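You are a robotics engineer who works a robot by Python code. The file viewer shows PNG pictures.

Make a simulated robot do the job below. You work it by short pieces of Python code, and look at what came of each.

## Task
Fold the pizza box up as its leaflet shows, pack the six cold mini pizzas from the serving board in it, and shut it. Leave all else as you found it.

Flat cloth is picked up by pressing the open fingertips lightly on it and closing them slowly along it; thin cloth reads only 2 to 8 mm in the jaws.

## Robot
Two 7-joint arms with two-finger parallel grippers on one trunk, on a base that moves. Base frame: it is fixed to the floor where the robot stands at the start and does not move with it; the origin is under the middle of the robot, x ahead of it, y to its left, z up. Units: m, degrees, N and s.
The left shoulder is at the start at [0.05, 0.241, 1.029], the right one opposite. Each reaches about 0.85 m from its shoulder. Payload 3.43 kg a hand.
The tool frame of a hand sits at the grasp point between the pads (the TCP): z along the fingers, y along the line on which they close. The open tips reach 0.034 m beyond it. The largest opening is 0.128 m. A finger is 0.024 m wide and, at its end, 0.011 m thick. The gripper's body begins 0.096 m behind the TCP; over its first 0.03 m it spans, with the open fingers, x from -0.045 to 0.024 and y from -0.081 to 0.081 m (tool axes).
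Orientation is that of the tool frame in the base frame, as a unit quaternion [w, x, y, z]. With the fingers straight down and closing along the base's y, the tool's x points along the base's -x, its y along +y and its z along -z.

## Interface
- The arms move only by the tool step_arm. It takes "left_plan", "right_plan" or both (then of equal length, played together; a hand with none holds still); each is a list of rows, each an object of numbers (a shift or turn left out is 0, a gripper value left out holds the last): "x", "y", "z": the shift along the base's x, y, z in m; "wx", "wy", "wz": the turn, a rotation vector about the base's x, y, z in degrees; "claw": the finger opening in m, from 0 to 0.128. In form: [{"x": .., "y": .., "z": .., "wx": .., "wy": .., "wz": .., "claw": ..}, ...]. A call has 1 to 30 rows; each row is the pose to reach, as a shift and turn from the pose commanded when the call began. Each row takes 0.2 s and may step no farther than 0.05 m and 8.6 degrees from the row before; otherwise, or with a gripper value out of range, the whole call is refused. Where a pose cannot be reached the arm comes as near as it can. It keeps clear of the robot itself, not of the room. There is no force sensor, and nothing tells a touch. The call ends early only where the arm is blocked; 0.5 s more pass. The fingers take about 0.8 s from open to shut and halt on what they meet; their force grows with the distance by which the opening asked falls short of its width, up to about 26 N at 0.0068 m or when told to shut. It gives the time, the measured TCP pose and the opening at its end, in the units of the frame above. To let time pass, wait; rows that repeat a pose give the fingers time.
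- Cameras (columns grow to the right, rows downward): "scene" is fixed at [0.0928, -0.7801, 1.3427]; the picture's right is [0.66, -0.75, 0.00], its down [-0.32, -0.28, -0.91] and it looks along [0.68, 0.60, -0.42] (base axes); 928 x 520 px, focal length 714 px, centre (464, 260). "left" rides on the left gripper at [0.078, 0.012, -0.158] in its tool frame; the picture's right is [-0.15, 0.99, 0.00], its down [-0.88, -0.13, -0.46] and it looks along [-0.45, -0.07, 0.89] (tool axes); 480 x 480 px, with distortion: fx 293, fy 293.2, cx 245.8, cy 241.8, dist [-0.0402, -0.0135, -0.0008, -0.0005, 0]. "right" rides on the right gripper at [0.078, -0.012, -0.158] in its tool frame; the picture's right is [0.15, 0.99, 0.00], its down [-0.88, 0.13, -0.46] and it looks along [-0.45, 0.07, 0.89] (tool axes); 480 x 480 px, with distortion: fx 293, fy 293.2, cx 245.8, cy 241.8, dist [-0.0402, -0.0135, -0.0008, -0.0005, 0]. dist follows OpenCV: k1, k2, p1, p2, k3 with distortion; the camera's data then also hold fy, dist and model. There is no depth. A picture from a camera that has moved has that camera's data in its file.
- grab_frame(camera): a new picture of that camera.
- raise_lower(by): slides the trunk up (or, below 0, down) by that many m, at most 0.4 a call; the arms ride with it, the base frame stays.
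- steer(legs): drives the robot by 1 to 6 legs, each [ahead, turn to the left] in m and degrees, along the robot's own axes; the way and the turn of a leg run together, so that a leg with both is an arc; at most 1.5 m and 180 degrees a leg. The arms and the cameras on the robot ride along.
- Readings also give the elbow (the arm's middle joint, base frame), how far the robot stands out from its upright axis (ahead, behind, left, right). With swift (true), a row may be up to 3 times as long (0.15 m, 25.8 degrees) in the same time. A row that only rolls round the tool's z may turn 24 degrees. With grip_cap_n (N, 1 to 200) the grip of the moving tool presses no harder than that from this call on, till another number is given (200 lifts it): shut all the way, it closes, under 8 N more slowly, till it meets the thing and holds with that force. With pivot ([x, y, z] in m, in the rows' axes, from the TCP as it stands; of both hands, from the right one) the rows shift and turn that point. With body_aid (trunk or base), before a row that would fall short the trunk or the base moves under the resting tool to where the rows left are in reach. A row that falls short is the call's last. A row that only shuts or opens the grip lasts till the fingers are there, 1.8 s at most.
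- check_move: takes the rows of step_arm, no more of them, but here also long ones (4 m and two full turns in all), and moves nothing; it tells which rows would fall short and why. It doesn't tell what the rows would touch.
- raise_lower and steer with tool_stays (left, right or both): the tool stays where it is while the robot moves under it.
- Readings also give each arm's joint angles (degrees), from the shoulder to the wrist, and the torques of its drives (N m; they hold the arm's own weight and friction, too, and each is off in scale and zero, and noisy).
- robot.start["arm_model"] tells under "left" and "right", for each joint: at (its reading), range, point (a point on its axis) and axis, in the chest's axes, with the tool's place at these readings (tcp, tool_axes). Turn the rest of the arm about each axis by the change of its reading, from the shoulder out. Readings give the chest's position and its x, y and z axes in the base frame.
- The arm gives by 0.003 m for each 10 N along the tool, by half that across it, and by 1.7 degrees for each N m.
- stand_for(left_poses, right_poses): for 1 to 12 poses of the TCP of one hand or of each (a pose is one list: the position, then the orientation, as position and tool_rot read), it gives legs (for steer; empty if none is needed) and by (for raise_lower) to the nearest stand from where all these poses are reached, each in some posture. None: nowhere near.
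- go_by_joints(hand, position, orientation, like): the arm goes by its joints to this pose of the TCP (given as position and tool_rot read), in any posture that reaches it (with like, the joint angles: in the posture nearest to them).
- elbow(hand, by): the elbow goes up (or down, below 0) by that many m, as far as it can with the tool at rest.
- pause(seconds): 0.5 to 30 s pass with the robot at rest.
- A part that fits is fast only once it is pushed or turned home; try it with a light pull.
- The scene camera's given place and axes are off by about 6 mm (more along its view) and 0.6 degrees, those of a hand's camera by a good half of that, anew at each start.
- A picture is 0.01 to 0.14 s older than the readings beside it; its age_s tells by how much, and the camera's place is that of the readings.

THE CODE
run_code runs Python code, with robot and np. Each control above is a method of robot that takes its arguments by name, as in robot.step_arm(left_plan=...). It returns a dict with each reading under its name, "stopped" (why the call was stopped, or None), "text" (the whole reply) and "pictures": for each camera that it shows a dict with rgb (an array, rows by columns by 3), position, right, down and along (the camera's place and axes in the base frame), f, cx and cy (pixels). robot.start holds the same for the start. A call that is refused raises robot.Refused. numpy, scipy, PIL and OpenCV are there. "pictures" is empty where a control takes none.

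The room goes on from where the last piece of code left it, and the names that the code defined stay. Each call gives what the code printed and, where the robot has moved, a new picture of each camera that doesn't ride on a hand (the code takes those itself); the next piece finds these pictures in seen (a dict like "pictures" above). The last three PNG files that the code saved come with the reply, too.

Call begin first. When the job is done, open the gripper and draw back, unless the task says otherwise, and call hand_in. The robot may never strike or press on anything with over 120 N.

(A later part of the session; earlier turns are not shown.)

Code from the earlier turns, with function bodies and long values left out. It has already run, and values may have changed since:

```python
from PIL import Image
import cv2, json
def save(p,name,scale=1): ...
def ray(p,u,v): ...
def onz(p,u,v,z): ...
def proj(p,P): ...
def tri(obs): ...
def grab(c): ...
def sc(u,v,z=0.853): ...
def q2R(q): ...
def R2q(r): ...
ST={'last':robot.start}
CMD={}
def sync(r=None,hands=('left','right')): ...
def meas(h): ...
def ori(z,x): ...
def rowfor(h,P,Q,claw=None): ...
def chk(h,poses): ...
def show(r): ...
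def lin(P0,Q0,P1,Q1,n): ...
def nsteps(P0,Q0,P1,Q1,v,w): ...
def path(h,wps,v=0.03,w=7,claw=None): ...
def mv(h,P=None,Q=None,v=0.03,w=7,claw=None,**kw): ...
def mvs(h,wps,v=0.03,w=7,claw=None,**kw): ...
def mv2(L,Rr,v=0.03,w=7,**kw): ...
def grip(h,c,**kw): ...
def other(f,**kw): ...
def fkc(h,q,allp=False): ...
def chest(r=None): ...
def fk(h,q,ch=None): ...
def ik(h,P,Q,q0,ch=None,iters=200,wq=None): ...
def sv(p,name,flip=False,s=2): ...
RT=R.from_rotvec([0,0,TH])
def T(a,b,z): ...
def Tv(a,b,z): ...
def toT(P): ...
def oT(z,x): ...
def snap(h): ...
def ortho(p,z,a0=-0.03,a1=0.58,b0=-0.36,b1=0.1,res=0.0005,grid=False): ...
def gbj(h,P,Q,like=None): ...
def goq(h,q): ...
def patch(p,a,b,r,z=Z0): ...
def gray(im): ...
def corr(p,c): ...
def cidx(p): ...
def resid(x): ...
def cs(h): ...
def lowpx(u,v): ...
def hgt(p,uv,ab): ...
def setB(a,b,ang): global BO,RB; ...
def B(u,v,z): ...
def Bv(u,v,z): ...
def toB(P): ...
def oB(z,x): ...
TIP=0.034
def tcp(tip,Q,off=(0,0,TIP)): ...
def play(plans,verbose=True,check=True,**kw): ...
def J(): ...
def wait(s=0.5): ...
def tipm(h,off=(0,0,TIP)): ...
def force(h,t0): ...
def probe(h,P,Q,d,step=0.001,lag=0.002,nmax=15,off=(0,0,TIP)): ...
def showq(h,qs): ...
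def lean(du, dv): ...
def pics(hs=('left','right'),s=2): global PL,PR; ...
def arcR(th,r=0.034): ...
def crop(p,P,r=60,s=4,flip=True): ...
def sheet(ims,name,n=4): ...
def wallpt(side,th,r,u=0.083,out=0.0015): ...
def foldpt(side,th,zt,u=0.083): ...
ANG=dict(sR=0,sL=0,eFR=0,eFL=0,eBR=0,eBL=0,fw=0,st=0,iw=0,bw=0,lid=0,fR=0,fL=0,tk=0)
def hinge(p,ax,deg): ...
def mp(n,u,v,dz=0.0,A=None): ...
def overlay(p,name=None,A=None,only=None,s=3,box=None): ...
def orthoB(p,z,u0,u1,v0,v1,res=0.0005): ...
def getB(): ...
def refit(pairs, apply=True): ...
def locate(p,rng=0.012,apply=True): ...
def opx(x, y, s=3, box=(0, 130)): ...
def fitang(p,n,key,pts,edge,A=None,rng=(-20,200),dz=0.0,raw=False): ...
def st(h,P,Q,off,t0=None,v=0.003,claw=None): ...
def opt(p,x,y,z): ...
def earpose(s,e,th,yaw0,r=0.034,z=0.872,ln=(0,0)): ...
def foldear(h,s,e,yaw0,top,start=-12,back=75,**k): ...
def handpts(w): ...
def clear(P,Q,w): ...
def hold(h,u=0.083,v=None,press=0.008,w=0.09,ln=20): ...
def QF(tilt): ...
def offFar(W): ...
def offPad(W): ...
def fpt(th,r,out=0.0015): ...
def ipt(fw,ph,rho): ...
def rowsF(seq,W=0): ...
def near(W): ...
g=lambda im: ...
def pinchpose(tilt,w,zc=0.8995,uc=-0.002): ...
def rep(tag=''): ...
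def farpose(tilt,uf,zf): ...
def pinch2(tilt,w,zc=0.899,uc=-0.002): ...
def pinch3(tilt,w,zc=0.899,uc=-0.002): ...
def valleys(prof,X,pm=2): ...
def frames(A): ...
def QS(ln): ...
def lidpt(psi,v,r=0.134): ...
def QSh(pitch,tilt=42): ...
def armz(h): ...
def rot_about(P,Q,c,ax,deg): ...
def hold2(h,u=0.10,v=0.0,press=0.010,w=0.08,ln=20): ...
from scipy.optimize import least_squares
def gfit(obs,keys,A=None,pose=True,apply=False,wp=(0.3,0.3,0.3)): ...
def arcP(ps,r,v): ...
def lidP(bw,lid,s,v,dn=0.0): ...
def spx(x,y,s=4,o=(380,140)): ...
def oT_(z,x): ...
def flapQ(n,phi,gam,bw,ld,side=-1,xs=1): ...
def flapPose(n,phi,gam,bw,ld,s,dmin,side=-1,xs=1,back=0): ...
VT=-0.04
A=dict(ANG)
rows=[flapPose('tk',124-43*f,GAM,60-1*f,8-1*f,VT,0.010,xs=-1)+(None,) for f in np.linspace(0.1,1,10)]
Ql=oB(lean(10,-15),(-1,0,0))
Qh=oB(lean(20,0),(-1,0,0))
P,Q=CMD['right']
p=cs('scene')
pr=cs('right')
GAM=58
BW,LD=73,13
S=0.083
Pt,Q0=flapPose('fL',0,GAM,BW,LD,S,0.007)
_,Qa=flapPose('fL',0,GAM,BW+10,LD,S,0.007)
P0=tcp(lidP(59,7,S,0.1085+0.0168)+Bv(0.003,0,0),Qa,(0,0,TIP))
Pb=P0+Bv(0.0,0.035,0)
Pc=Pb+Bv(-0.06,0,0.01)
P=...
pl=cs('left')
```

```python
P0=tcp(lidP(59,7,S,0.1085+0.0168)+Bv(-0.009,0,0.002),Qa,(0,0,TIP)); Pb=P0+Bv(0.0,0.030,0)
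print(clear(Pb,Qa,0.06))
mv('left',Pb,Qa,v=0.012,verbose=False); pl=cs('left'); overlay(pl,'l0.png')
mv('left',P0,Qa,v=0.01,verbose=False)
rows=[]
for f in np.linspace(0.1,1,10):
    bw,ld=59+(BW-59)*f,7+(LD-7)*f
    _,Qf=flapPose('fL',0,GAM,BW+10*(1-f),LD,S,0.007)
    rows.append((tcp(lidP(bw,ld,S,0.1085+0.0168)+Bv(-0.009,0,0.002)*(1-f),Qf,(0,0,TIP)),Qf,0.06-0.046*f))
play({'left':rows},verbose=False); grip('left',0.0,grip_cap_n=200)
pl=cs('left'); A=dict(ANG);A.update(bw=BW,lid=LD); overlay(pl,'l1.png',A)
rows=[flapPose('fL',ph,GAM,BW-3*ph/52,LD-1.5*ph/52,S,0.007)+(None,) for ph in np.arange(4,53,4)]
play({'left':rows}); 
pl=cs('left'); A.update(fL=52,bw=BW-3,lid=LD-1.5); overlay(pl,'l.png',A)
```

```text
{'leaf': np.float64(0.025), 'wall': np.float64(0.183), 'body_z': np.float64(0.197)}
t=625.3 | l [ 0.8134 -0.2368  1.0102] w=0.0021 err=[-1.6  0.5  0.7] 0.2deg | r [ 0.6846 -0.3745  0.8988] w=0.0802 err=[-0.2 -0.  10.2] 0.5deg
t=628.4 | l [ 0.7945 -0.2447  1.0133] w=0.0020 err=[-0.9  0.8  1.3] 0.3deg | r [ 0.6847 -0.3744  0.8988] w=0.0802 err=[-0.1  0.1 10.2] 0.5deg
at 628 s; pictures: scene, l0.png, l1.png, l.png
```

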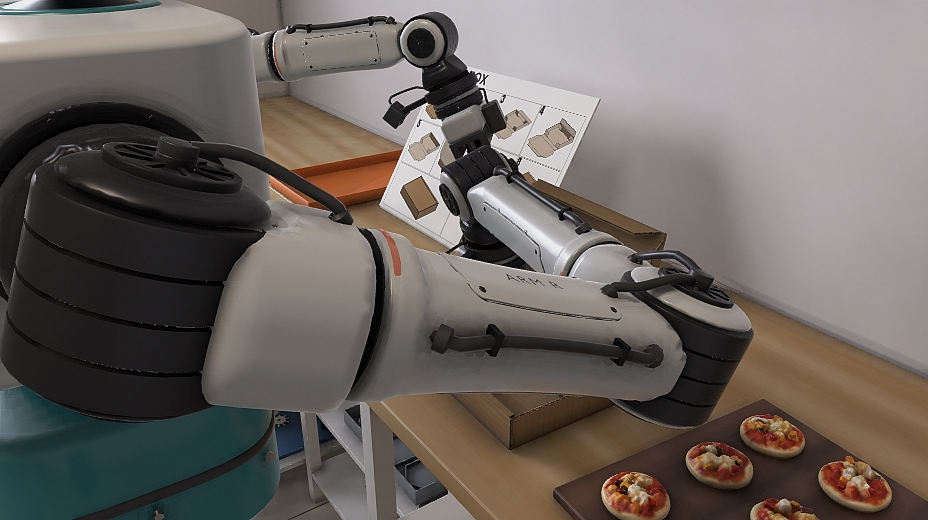

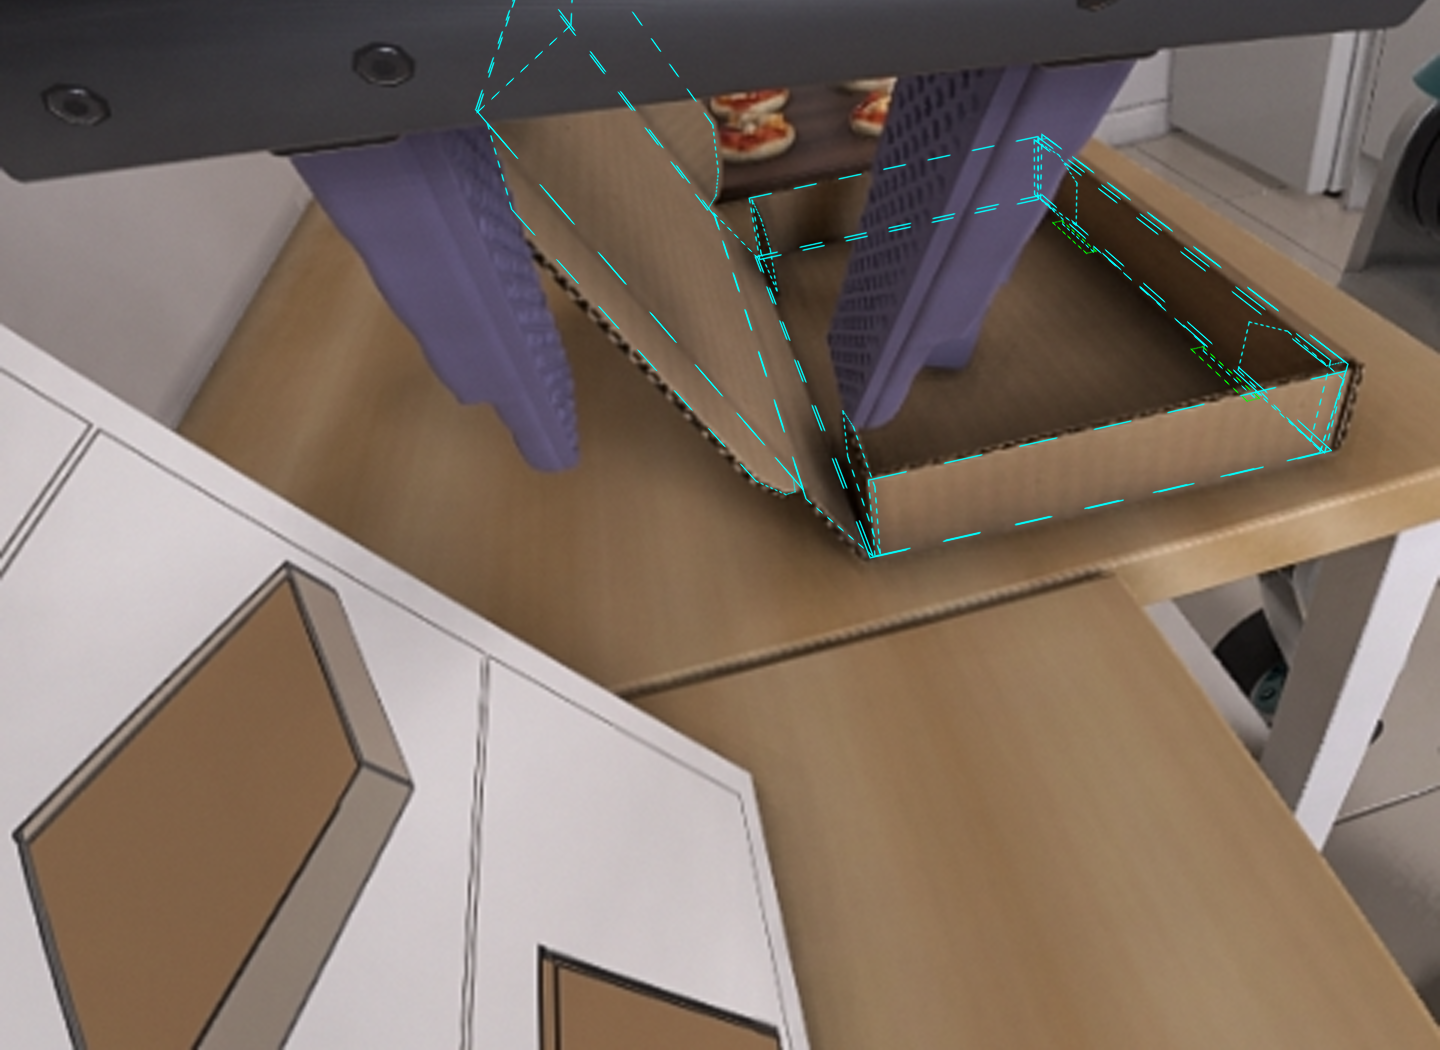

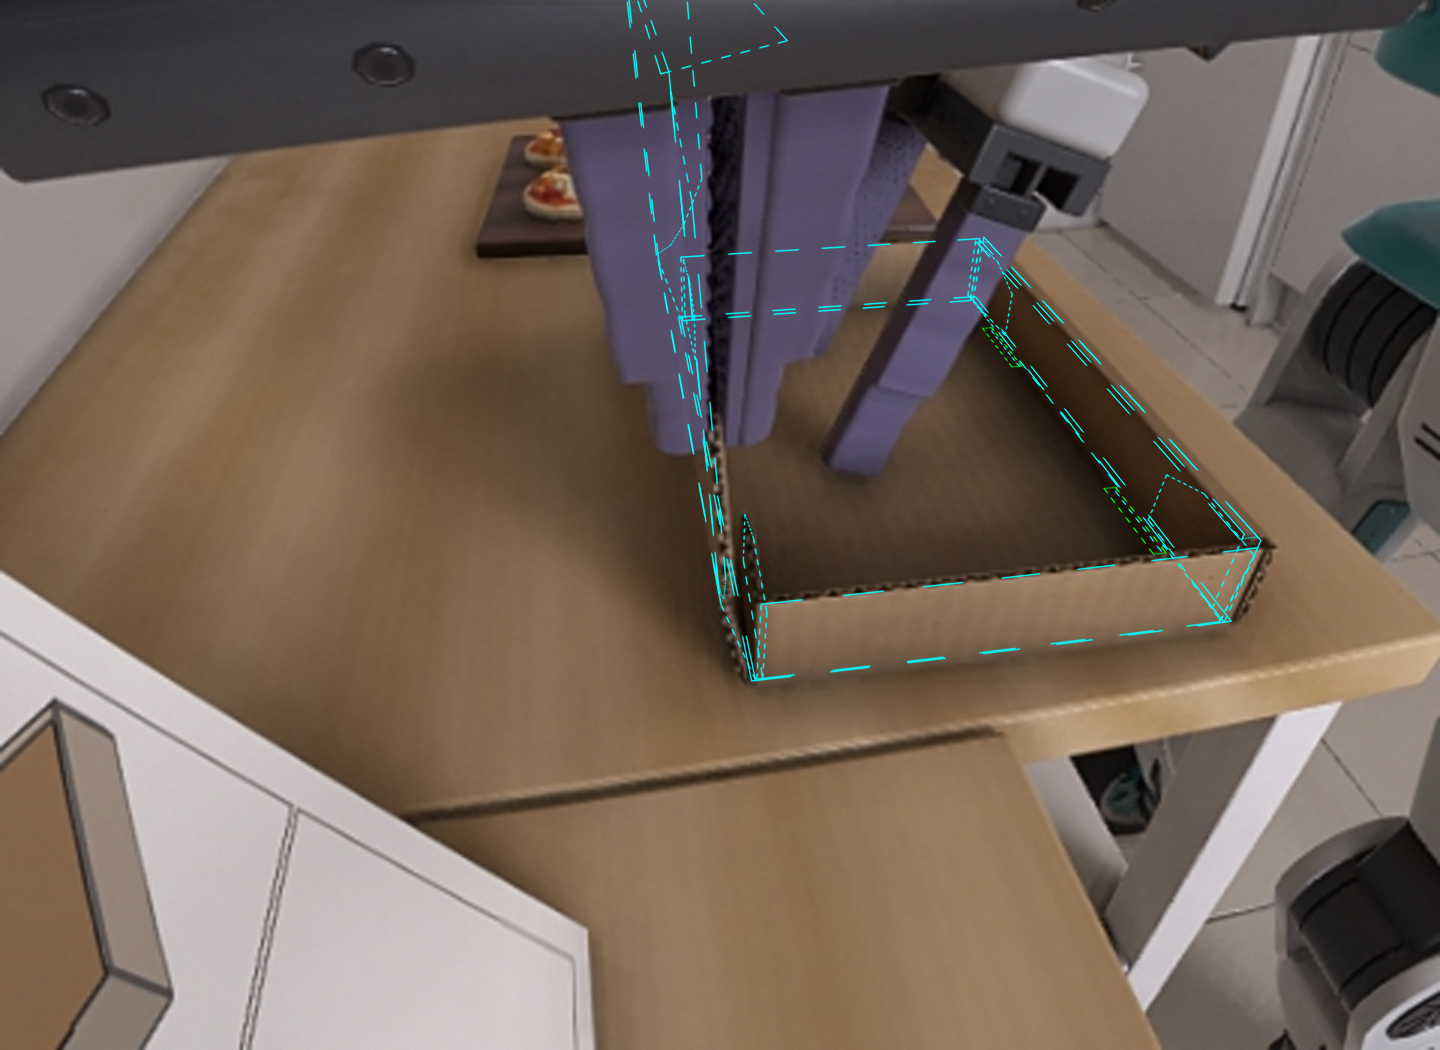

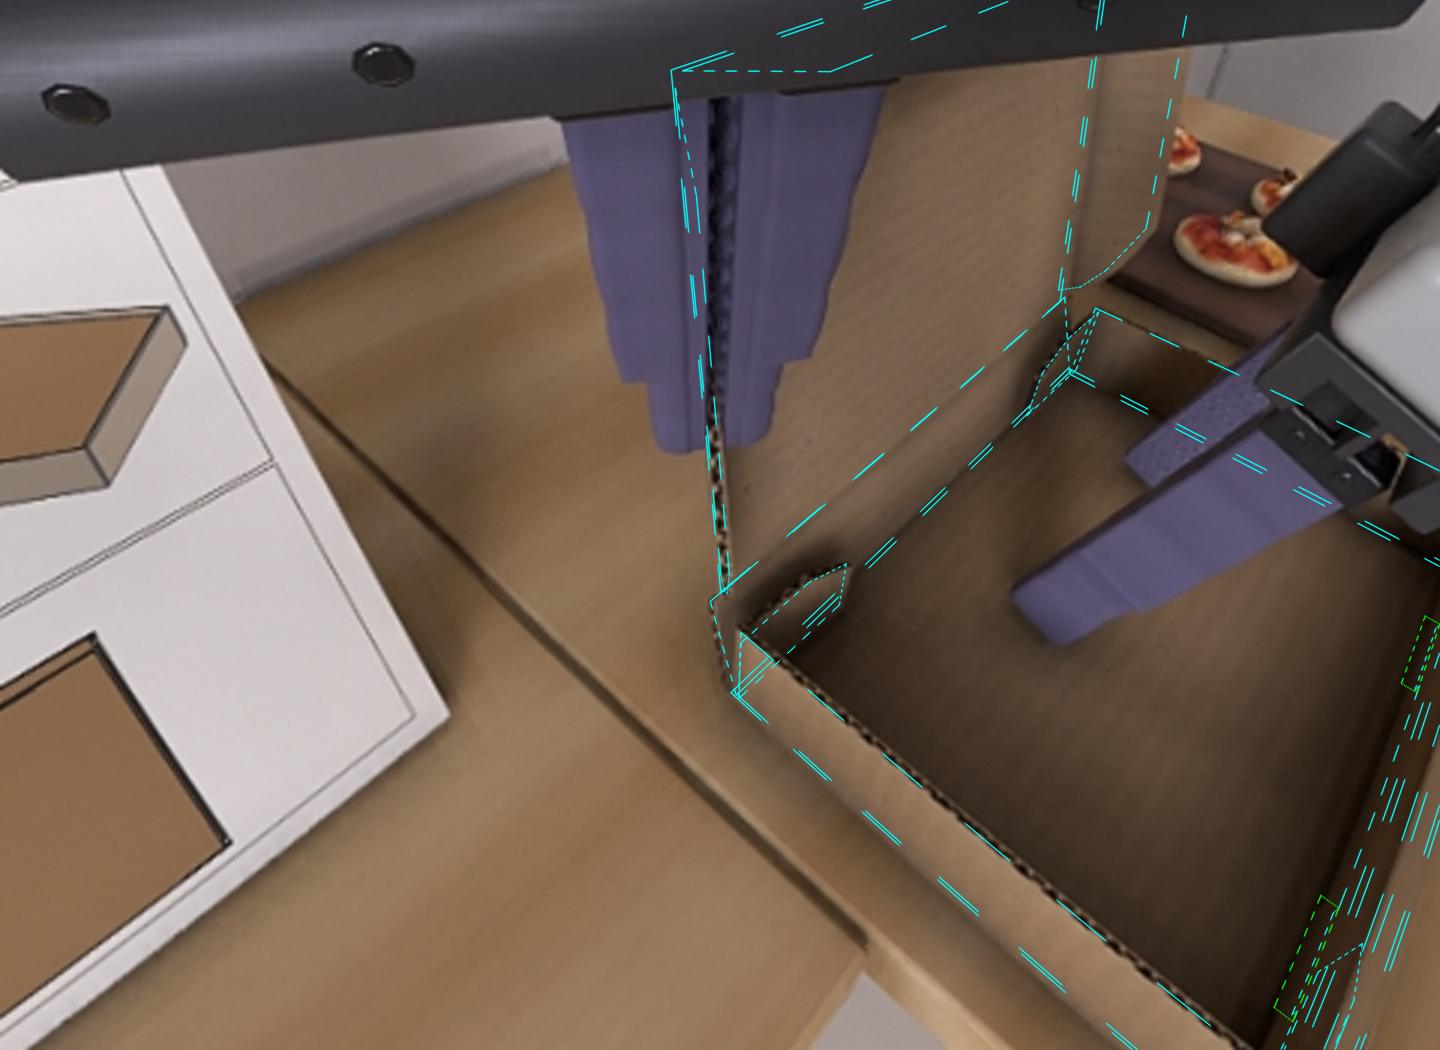

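```python
rows=[flapPose('fL',52+51*f,GAM,70-6*f,11.5-2.5*f,S,0.007)+(None,) for f in np.linspace(1/13,1,13)]
play({'left':rows}); 
pl=cs('left'); A.update(fL=103,bw=64,lid=9); overlay(pl,'l0.png',A)
rows=[flapPose('fL',103-36*f,GAM,64-4*f,9-2*f,S,0.007)+(None,) for f in np.linspace(0.1,1,10)]
play({'left':rows}); print(clear(*CMD['left'],0.03)); grip('left',0.026)
P,Q=CMD['left']; mv('left',P+Bv(-0.055,0.02,0.025),Q,v=0.015)
ANG.update(fL=65,bw=59,lid=7)
pl=cs('left'); overlay(pl,'l.png')
```

```text
t=631.4 | l [ 0.7993 -0.2766  1.0136] w=0.0020 err=[-1.9  1.1  1. ] 0.4deg | r [ 0.6848 -0.3744  0.8988] w=0.0802 err=[-0.   0.1 10.2] 0.5deg
t=633.9 | l [ 0.8212 -0.2615  1.0123] w=0.0020 err=[-1.6  0.2  2.4] 0.4deg | r [ 0.6848 -0.3744  0.8988] w=0.0802 err=[-0.   0.1 10.2] 0.5deg
{'leaf': np.float64(0.053), 'wall': np.float64(0.209), 'body_z': np.float64(0.225)}
t=634.8 | l [ 0.8206 -0.2628  1.0102] w=0.0264 err=[-2.2 -1.1  0.3] 0.5deg | r [ 0.6848 -0.3744  0.8988] w=0.0802 err=[-0.   0.1 10.2] 0.5deg
t=636.3 | l [ 0.7742 -0.2262  1.036 ] w=0.0264 err=[-1.5  0.8  1.1] 0.5deg | r [ 0.6848 -0.3744  0.8988] w=0.0802 err=[-0.   0.1 10.2] 0.5deg
at 636 s; pictures: scene, l0.png, l.png
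```

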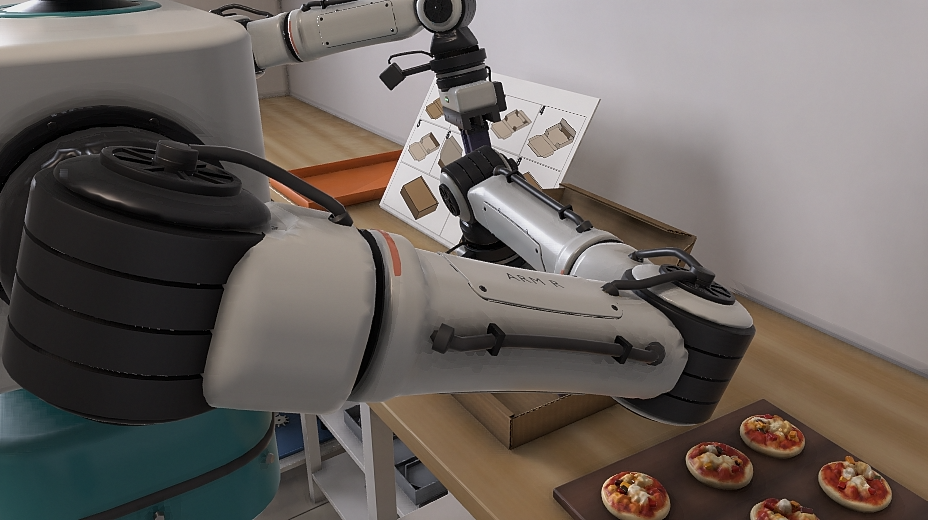

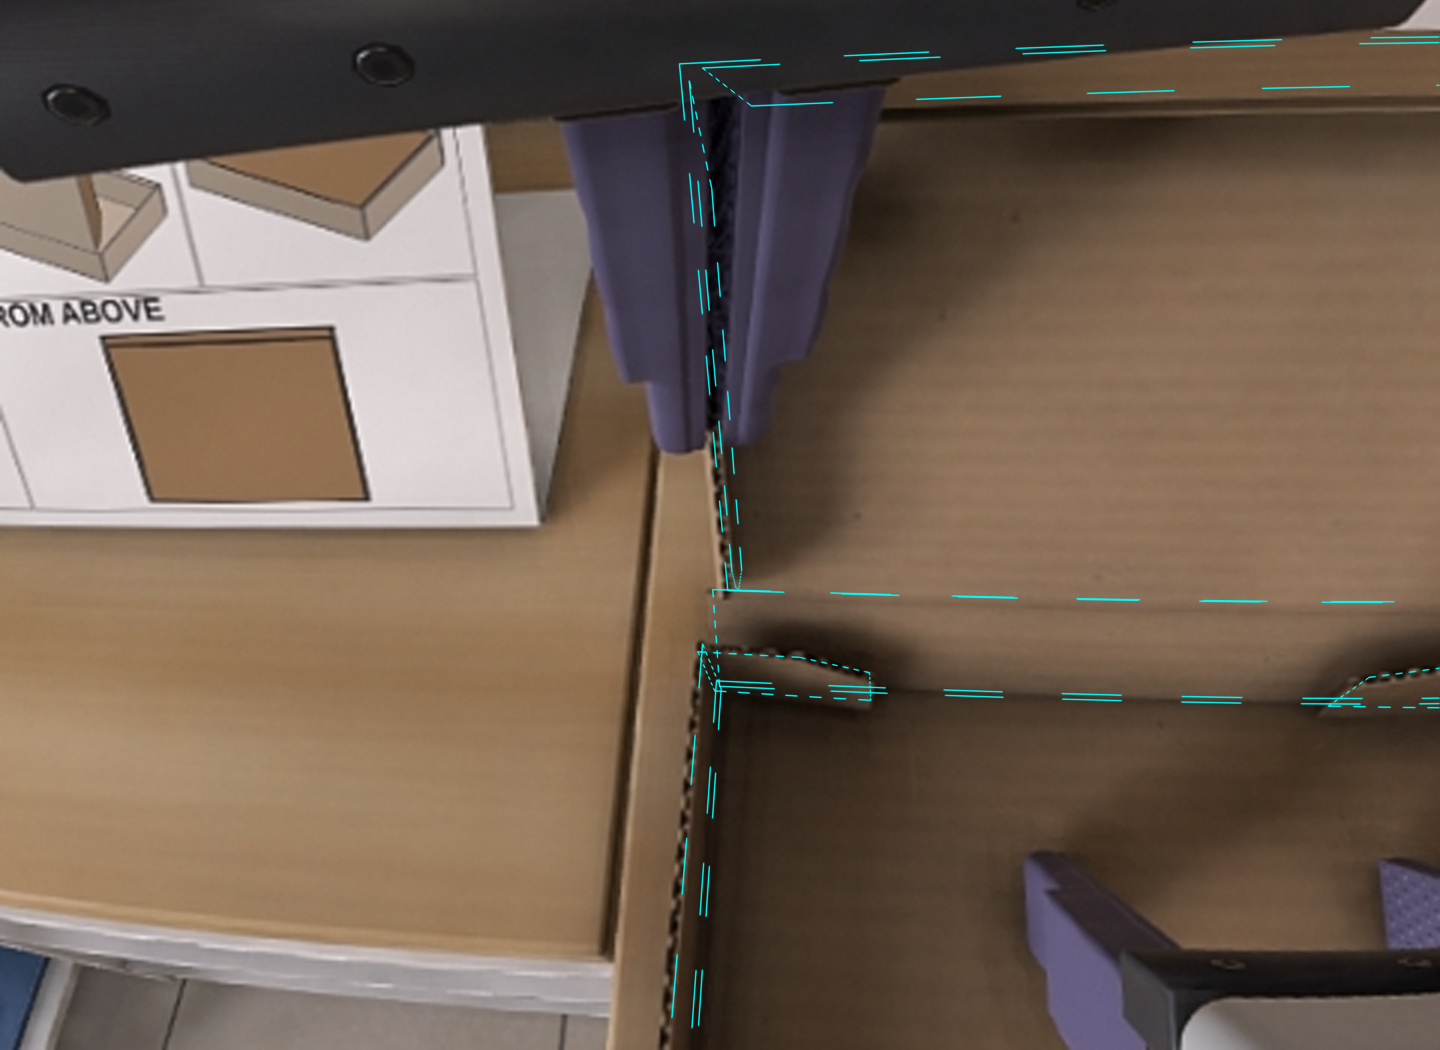

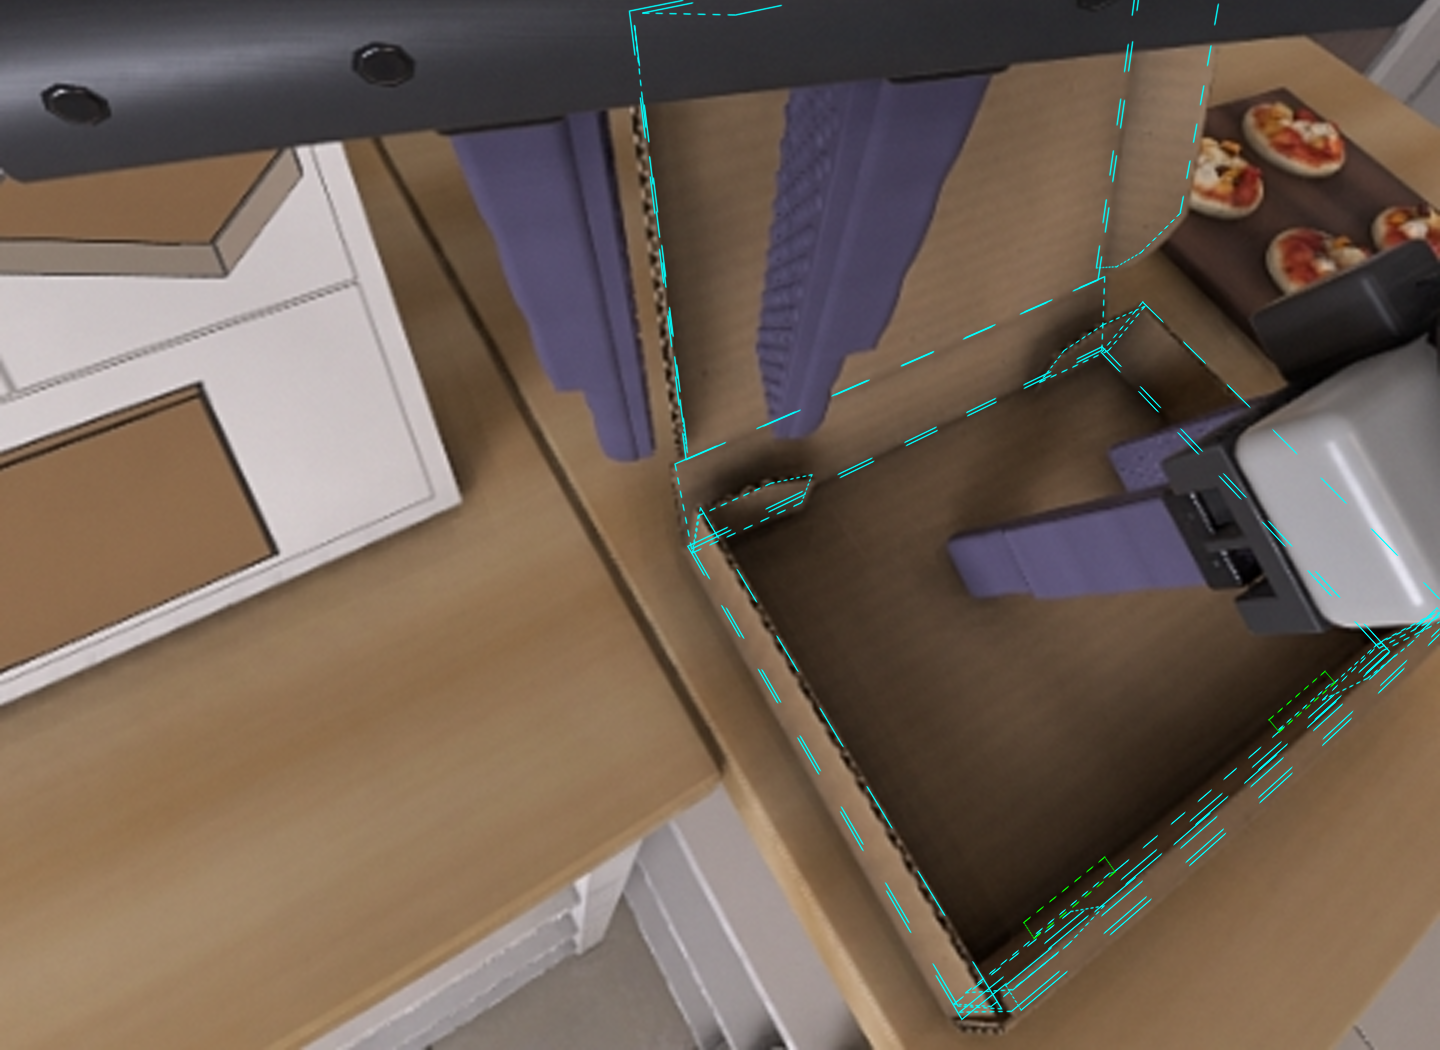

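```python
mv('left',B(0.09,0.22,1.03),oB(lean(5,-20),(-0.5,0.87,0)),v=0.02,claw=0.09,verbose=False)
P,Q=CMD['right']; mv('right',P+Bv(0,0,0.03),Q,v=0.005,verbose=False); mv('right',P+Bv(-0.01,0,0.11),Q,v=0.02,verbose=False)
Qd=oT((0,0,-1),(-1,0,0))
mv('right',T(0.17,-0.34,1.01),Qd,v=0.03,claw=0.11); pa=cs('right')
mv('right',T(0.27,-0.50,1.0),Qd,v=0.03); pb=cs('right'); J()
sv(pa,'a.png',flip=True,s=3); sv(pb,'b.png',flip=True,s=3); pl=cs('left'); overlay(pl,'l.png')
```

```text
t=642.7 | l [ 0.745  -0.1366  1.0289] w=0.0905 err=[-0.5  0.4 -1.1] 0.4deg | r [ 0.6375 -0.5505  1.0122] w=0.1105 err=[-0.7 -0.5  2.2] 0.3deg
t=644.6 | l [ 0.745  -0.1371  1.0292] w=0.0905 err=[-0.5 -0.1 -0.8] 0.4deg | r [ 0.6926 -0.732   1.001 ] w=0.1105 err=[-1.7 -1.9  1. ] 0.2deg
L [80.2, 63.8, -70.7, 102.2, 100.8, -85.0, -21.4] R [84.4, 39.4, -74.3, 65.0, 81.1, -99.0, 23.2]
at 645 s; pictures: scene, a.png, b.png, l.png
```

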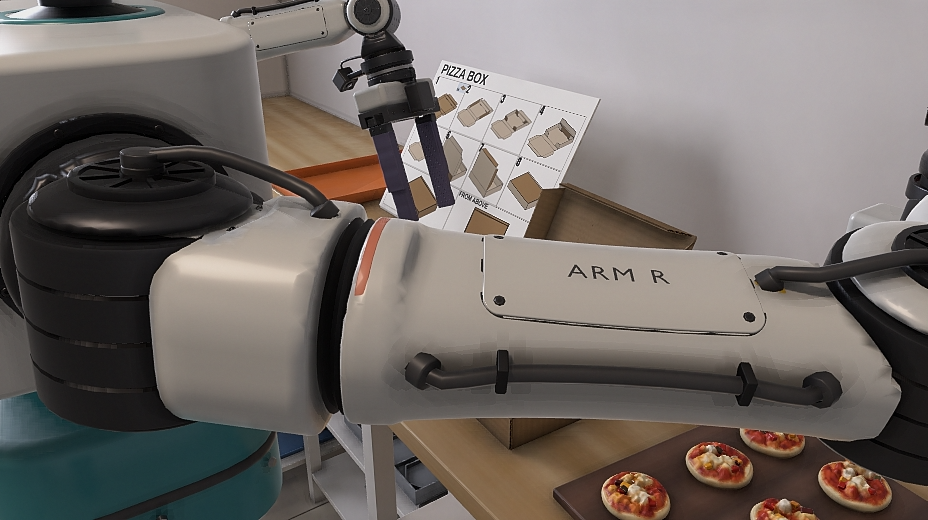

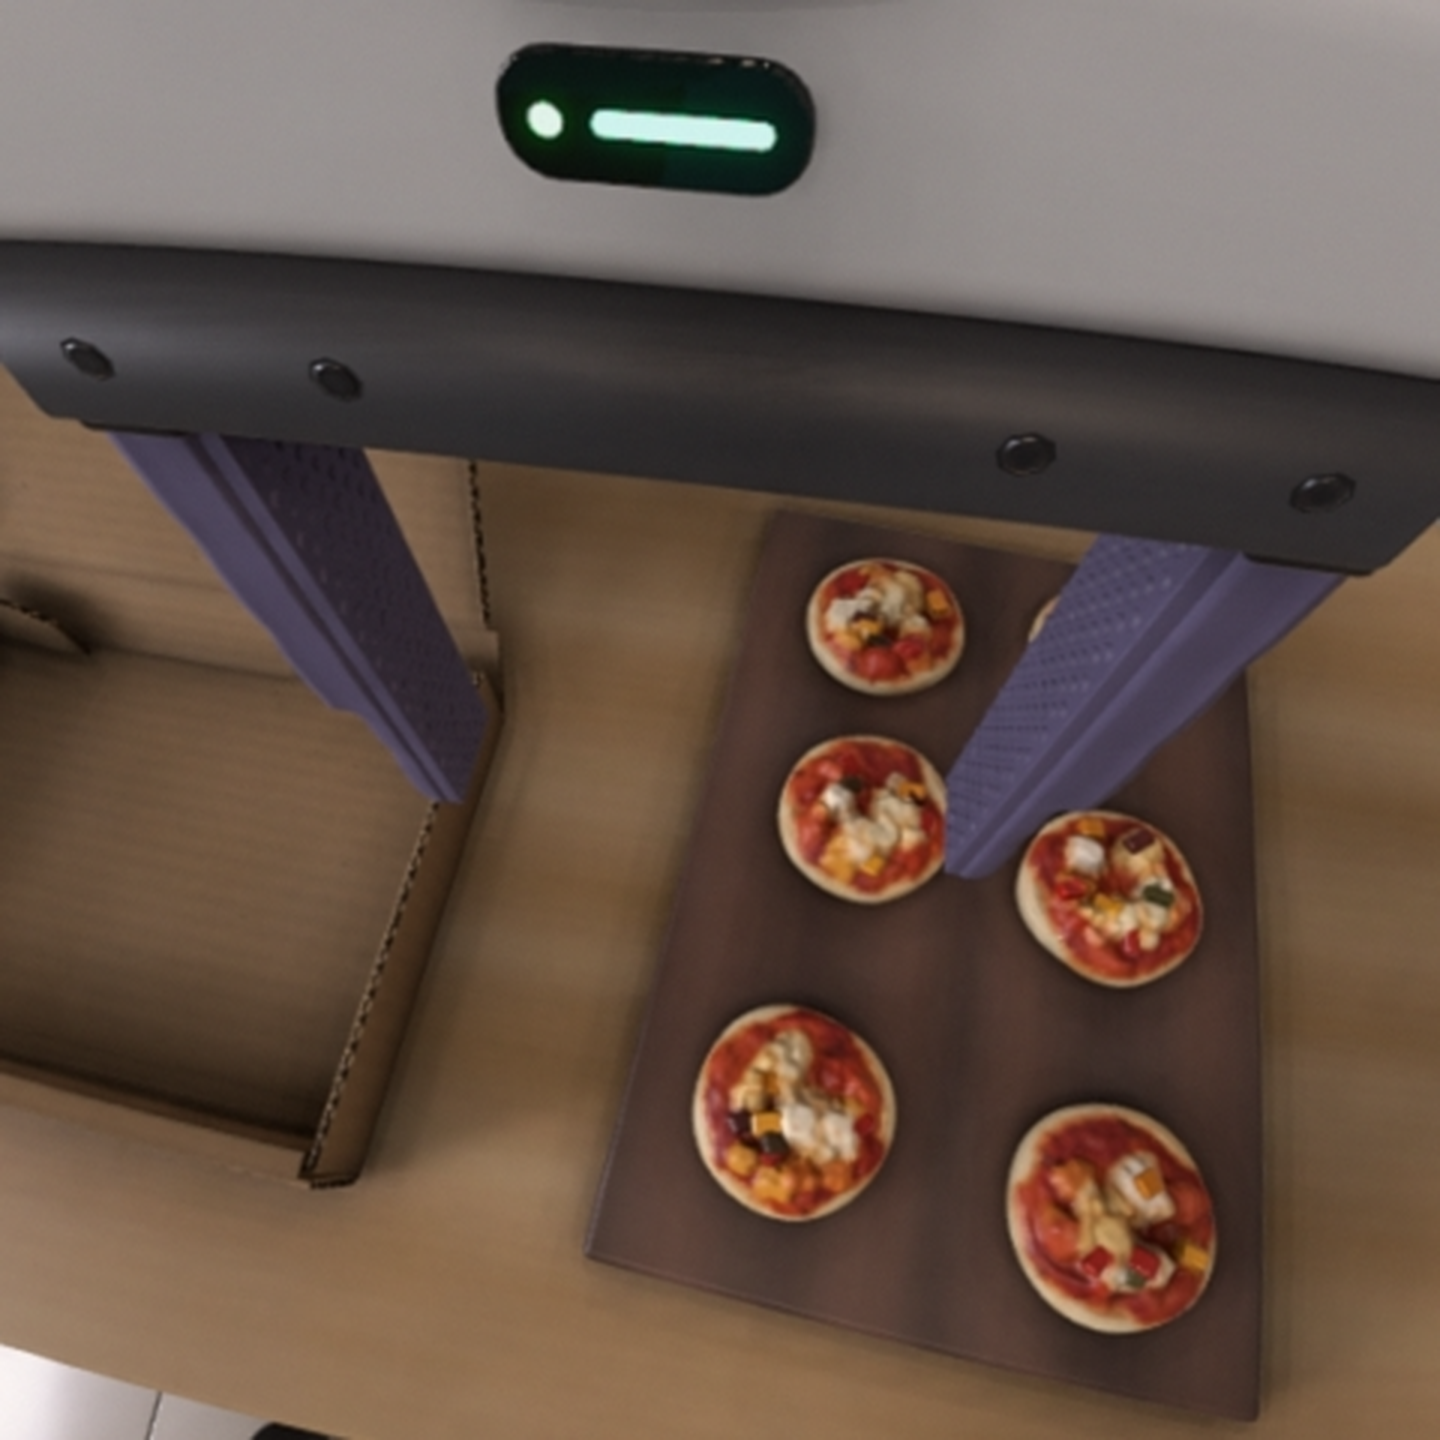

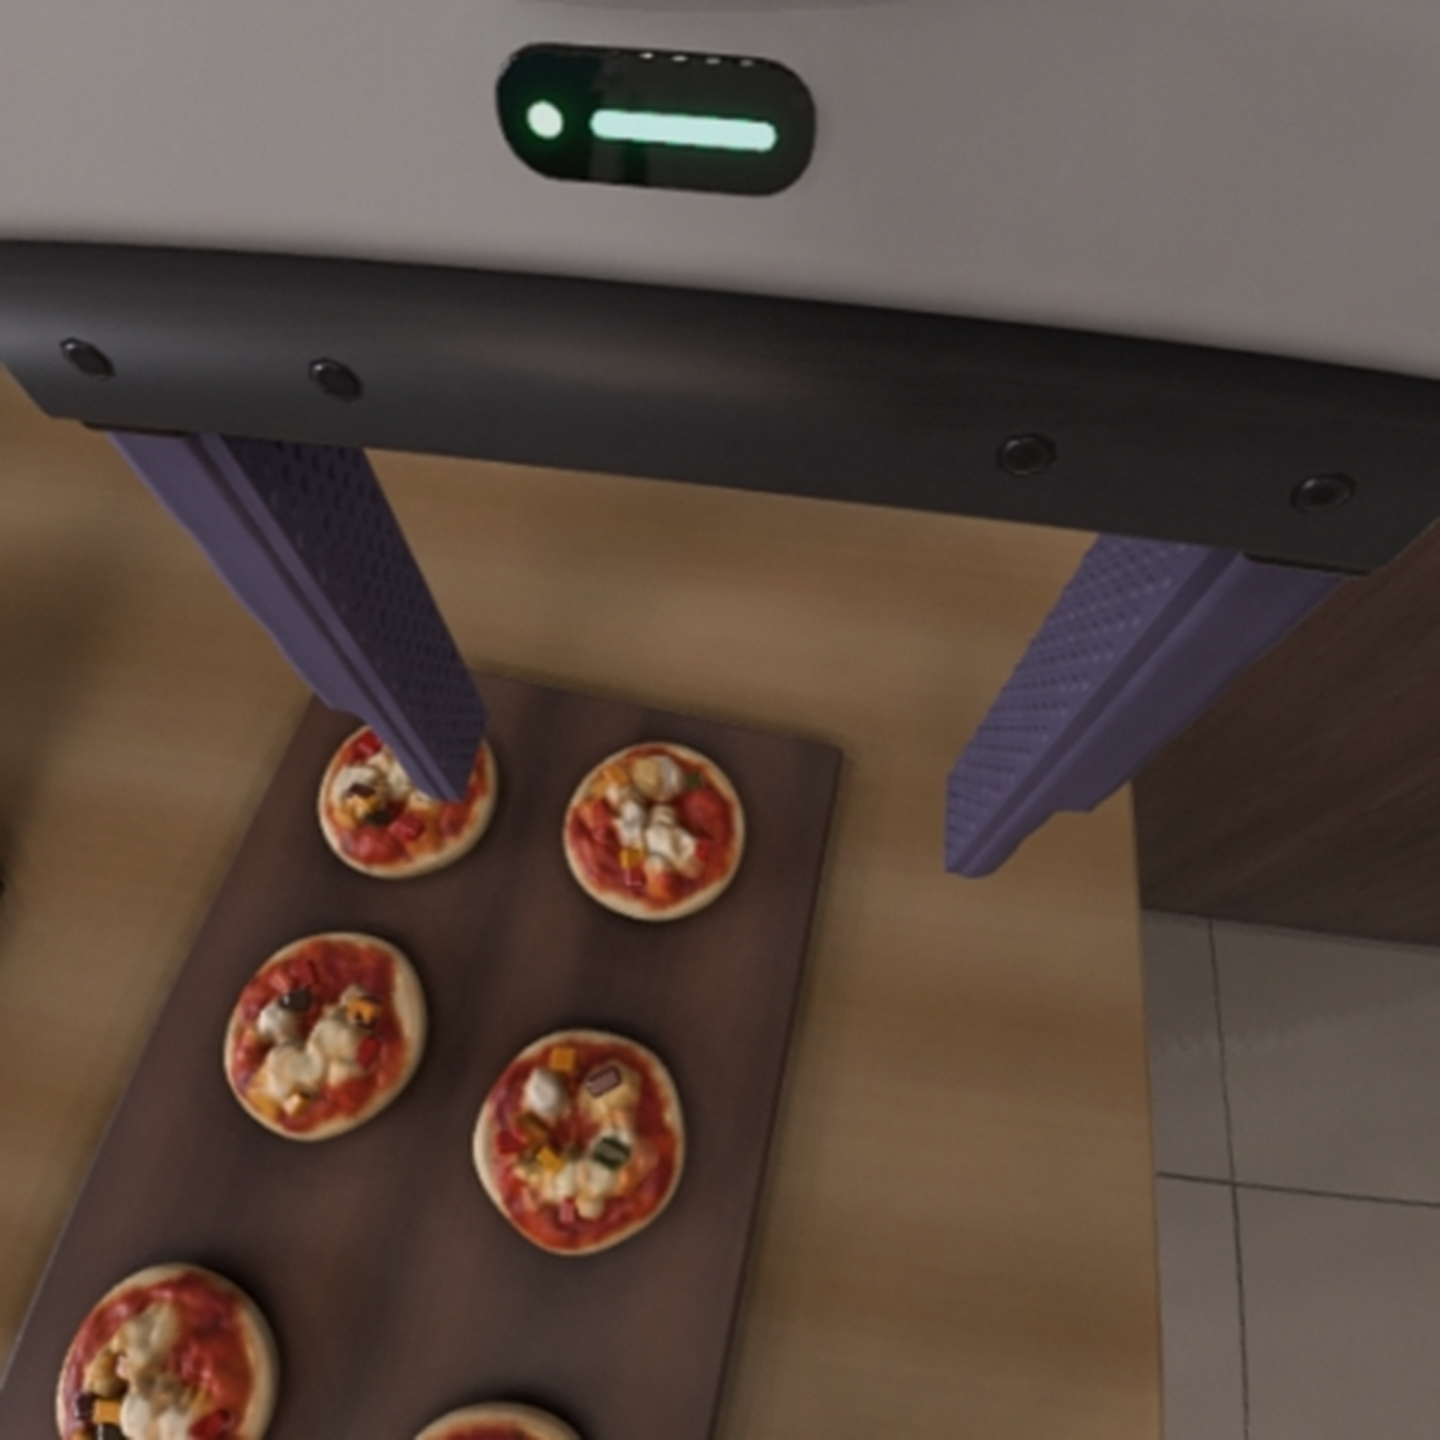

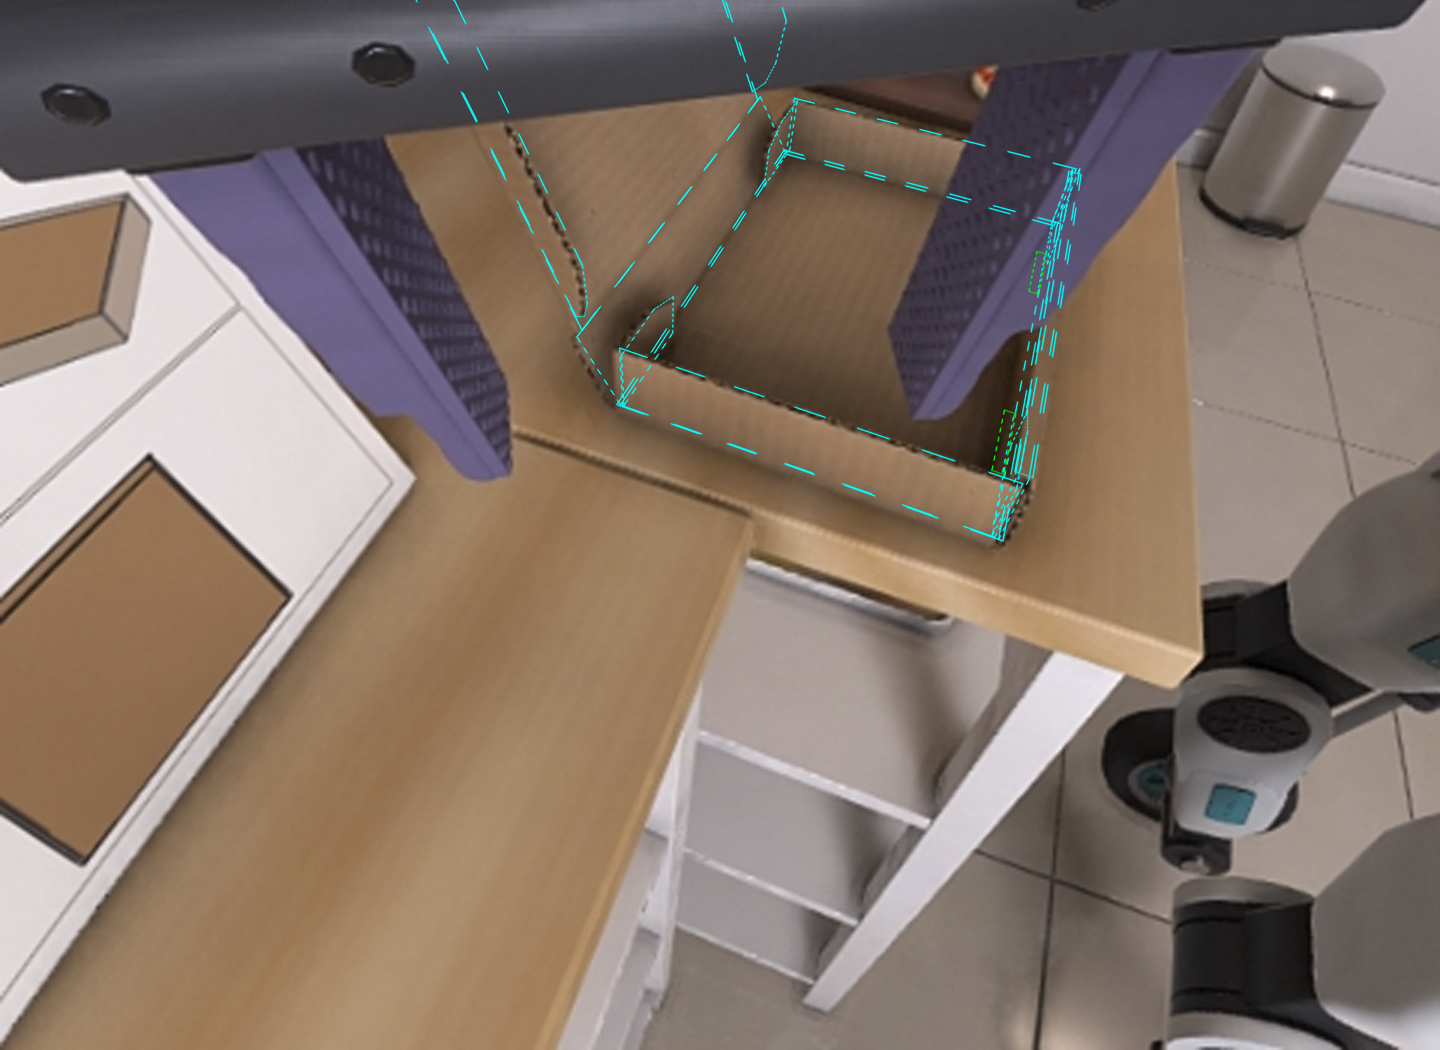

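```python
p=cs('scene')
f3=lambda x,y: opx(x,y,3,(0,0))
X,e=tri([(pa,*f3(587,1253)),(p,553,488)]); print('board FL',toT(X),e)
for a,b in [((851,784),(296,998)),((911,791),(362,1012)),((1092,826),(563,1060)),((1157,894),(610,1153)),((1137,840),(603,1080)),((876,640),(375,815)),((767,1122),(106,1412))]:
    X,e=tri([(pa,*f3(*a)),(pb,*f3(*b))]); print('topping',toT(X),e)
def pizzas(pp,z,guess,R0=0.031,show=None):
    out=[]; ims=[]
    for a,b in guess:
        res=0.0004; r=0.048
        im=ortho(pp,z,a-r,a+r,b-r,b+r,res).astype(float); n=im.shape[0]
        gry=cv2.GaussianBlur(im[:,:,0]*0.6+im[:,:,1]*0.6-im[:,:,2]*0.5,(0,0),1.2)
        c=np.array([r/res,r/res]); 
        for it in range(3):
            pts=[]
            for th in np.radians(np.arange(0,360,6)):
                rr=np.arange(R0-0.009,R0+0.010,res/2)/res; xs=(c[0]+rr*np.cos(th)).astype(np.float32); ys=(c[1]+rr*np.sin(th)).astype(np.float32)
                pr_=cv2.remap(gry.astype(np.float32),xs[None],ys[None],cv2.INTER_LINEAR)[0]; dd=np.diff(pr_); k=dd.argmin()
                if dd[k]<-1.5: pts.append((xs[k],ys[k]))
            pts=np.array(pts)
            f=least_squares(lambda x:np.hypot(pts[:,0]-x[0],pts[:,1]-x[1])-x[2],[c[0],c[1],R0/res],loss='cauchy',f_scale=3).x; c=f[:2]
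        out.append((a+r-c[1]*res,b+r-c[0]*res,2*f[2]*res,len(pts)))
        v=im.astype(np.uint8).copy(); cv2.circle(v,(int(c[0]),int(c[1])),int(f[2]),(0,255,255),1); ims.append(v[:238,:238])
    if show: Image.fromarray(np.hstack(ims)).save(show)
    return np.array(out)
G=[(0.108,-0.377),(0.206,-0.392),(0.286,-0.393),(0.093,-0.472),(0.190,-0.475),(0.285,-0.479)]
for z in (0.874,0.878,0.882):
    print(z); print(pizzas(pa,z,G[:5],show='a.png').round(4)); print(pizzas(pb,z,[G[1],G[2],G[4],G[5]],show='b.png').round(4))
```

```text
board FL [ 0.0608 -0.3188  0.8711] [0.0002, 0.0002]
topping [ 0.215  -0.3823  0.8855] [0.0, 0.0]
topping [ 0.2149 -0.4034  0.8857] [0.0006, 0.0006]
topping [ 0.2114 -0.4661  0.885 ] [0.0007, 0.0007]
topping [ 0.1892 -0.4849  0.8888] [0.0006, 0.0006]
topping [ 0.2073 -0.4794  0.8888] [0.0004, 0.0004]
topping [ 0.276  -0.3876  0.8844] [0.0, 0.0]
topping [ 0.1035 -0.3662  0.8863] [0.0004, 0.0004]
0.874
[[ 0.1095 -0.3741  0.0614 60.    ]
 [ 0.2092 -0.3894  0.0619 60.    ]
 [ 0.2911 -0.392   0.0631 60.    ]
 [ 0.0933 -0.4716  0.0625 60.    ]
 [ 0.1927 -0.4752  0.0619 60.    ]]
[[ 0.2082 -0.3893  0.0619 60.    ]
 [ 0.29   -0.3914  0.0626 45.    ]
 [ 0.1916 -0.4745  0.0608 60.    ]
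 [ 0.2896 -0.4794  0.0622 60.    ]]
0.878
[[ 0.1093 -0.3737  0.0606 60.    ]
 [ 0.2076 -0.3888  0.0611 60.    ]
 [ 0.2885 -0.3914  0.0623 60.    ]
 [ 0.0933 -0.47    0.0617 60.    ]
 [ 0.1913 -0.4734  0.061  60.    ]]
[[ 0.208  -0.3911  0.0611 60.    ]
 [ 0.2886 -0.3931  0.0617 45.    ]
 [ 0.1916 -0.475   0.06   60.    ]
 [ 0.2882 -0.4798  0.0613 60.    ]]
0.882
[[ 0.109  -0.3734  0.0597 60.    ]
 [ 0.2061 -0.3884  0.0604 60.    ]
 [ 0.2857 -0.3908  0.0615 60.    ]
 [ 0.0933 -0.4683  0.0608 60.    ]
 [ 0.19   -0.4718  0.0602 60.    ]]
[[ 0.2077 -0.3928  0.0602 60.    ]
 [ 0.2874 -0.3946  0.0608 45.    ]
 [ 0.1916 -0.4754  0.0591 60.    ]
 [ 0.2868 -0.4802  0.0604 60.    ]]
at 645 s; pictures: a.png, b.png
```

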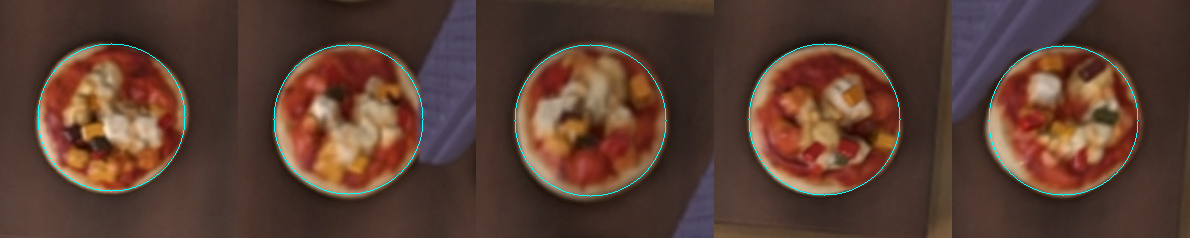

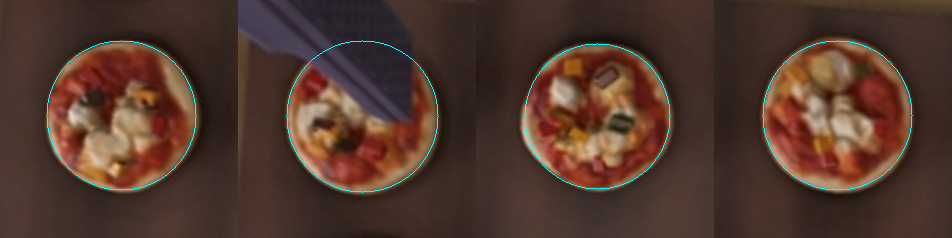

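```python
PZ=[(0.1095,-0.374),(0.2085,-0.3895),(0.290,-0.392),(0.0933,-0.4712),(0.192,-0.4747),(0.2893,-0.4795)]
QA=oB((0,0,-1),(-0.707,-0.707,0)); QB_=oB((0,0,-1),(-0.707,0.707,0))
offT=np.array([0,0,TIP])
SL=[(0.1225,0.067,QA),(0.1225,-0.067,QB_),(0.1225,0.0,QA),(0.055,0.067,QA),(0.055,-0.067,QB_),(0.055,0.0,QA)]
q0=ST['last']['right_joint angles']
for u,v,Q in SL:
    o=[]
    for z in (0.93,0.865):
        q,e=ik('right',tcp(B(u,v,z),Q,offT),Q,q0); o.append((q.round(0),round(e,4)))
    print(u,v,o)
for a,b in PZ:
    for Q in (QA,QB_):
        y=RT.inv().apply(Q.apply([0,1,0]))[:2]; x=np.array([-y[1],y[0]]); m=9
        for a2,b2 in PZ:
            if (a2,b2)==(a,b): continue
            d=np.array([a2-a,b2-b]); r=abs(d@y); t=abs(d@x)
            m=min(m,np.hypot(max(0.039-r,r-0.052,0),max(t-0.012,0))-0.032)
        q,e=ik('right',tcp(T(a,b,0.873),Q,offT),Q,q0); print((a,b),'gap %.3f'%m,q.round(0),round(e,4))
```

```text
0.1225 0.067 [(array([ 84., -15., -81.,  48.,  79., -94.,  18.]), np.float64(0.0)), (array([ 78., -16., -84.,  45.,  75., -88.,  16.]), np.float64(0.0001))]
0.1225 -0.067 [(array([ 79.,  11., -76.,  77.,  77., -99., 110.]), np.float64(0.0)), (array([ 73.,  10., -79.,  76.,  72., -93., 109.]), np.float64(0.0))]
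0.1225 0.0 [(array([ 83.,  -1., -81.,  66.,  79., -96.,  21.]), np.float64(0.0)), (array([ 77.,  -1., -84.,  63.,  75., -90.,  20.]), np.float64(0.0))]
0.055 0.067 [(array([ 82.,  -9., -82.,  70.,  79., -96.,  33.]), np.float64(0.0)), (array([ 76.,  -9., -86.,  68.,  74., -91.,  32.]), np.float64(0.0))]
0.055 -0.067 [(array([  77.,   15.,  -77.,   95.,   78., -101.,  123.]), np.float64(0.0)), (array([ 71.,  15., -80.,  93.,  71., -95., 121.]), np.float64(0.0002))]
0.055 0.0 [(array([ 81.,   4., -81.,  84.,  80., -97.,  35.]), np.float64(0.0)), (array([ 75.,   4., -85.,  82.,  74., -92.,  33.]), np.float64(0.0))]
(0.1095, -0.374) gap 0.024 [ 71.  47. -80. 111.  77. -91.  19.] 0.0001
(0.1095, -0.374) gap 0.022 [ 68.  46. -76. 111.  75. -93. 108.] 0.0
(0.2085, -0.3895) gap 0.014 [ 75.  37. -79.  86.  78. -90.   3.] 0.0
(0.2085, -0.3895) gap 0.011 [ 72.  37. -76.  86.  76. -92.  92.] 0.0
(0.29, -0.392) gap 0.014 [ 78.  24. -80.  57.  78. -89. -12.] 0.0
(0.29, -0.392) gap 0.014 [ 76.  24. -76.  57.  75. -90.  77.] 0.0
(0.0933, -0.4712) gap 0.028 [ 69.  63. -78. 114.  79. -88.   6.] 0.0
(0.0933, -0.4712) gap 0.022 [ 66.  63. -75. 114.  78. -89.  96.] 0.0
(0.192, -0.4747) gap 0.026 [ 73.  50. -78.  90.  79. -89.  -6.] 0.0
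(0.192, -0.4747) gap 0.011 [ 71.  49. -75.  90.  78. -90.  84.] 0.0
(0.2893, -0.4795) gap 0.018 [ 78.  33. -79.  56.  79. -88. -22.] 0.0
(0.2893, -0.4795) gap 0.020 [ 76.  32. -75.  56.  76. -89.  68.] 0.0
at 645 s; pictures: none, as the robot has not moved
```

```python
def above(i,Q,z=0.91):
    a,b=PZ[i]; P=tcp(T(a,b,z),Q,offT); P0=CMD['right'][0]; zz=max(P0[2],0.975)
    mvs('right',[([P0[0],P0[1],zz],None),([P[0],P[1],0.975],Q),(P,Q)],v=0.03,w=8,claw=0.08,verbose=False)
    pr=cs('right'); r=pizzas(pr,0.875,[PZ[i]],R0=0.0315,show='a.png')[0]; m=toT(tipm('right')); print('seen',r.round(4),'tip',m)
    return pr,r,m
pr,r,m=above(0,QA); sv(pr,'r.png',flip=True,s=2)
```

```text
seen [ 0.1112 -0.373   0.0617 60.    ] tip [ 0.1094 -0.3752  0.9115]
at 647 s; pictures: scene, a.png, r.png
```

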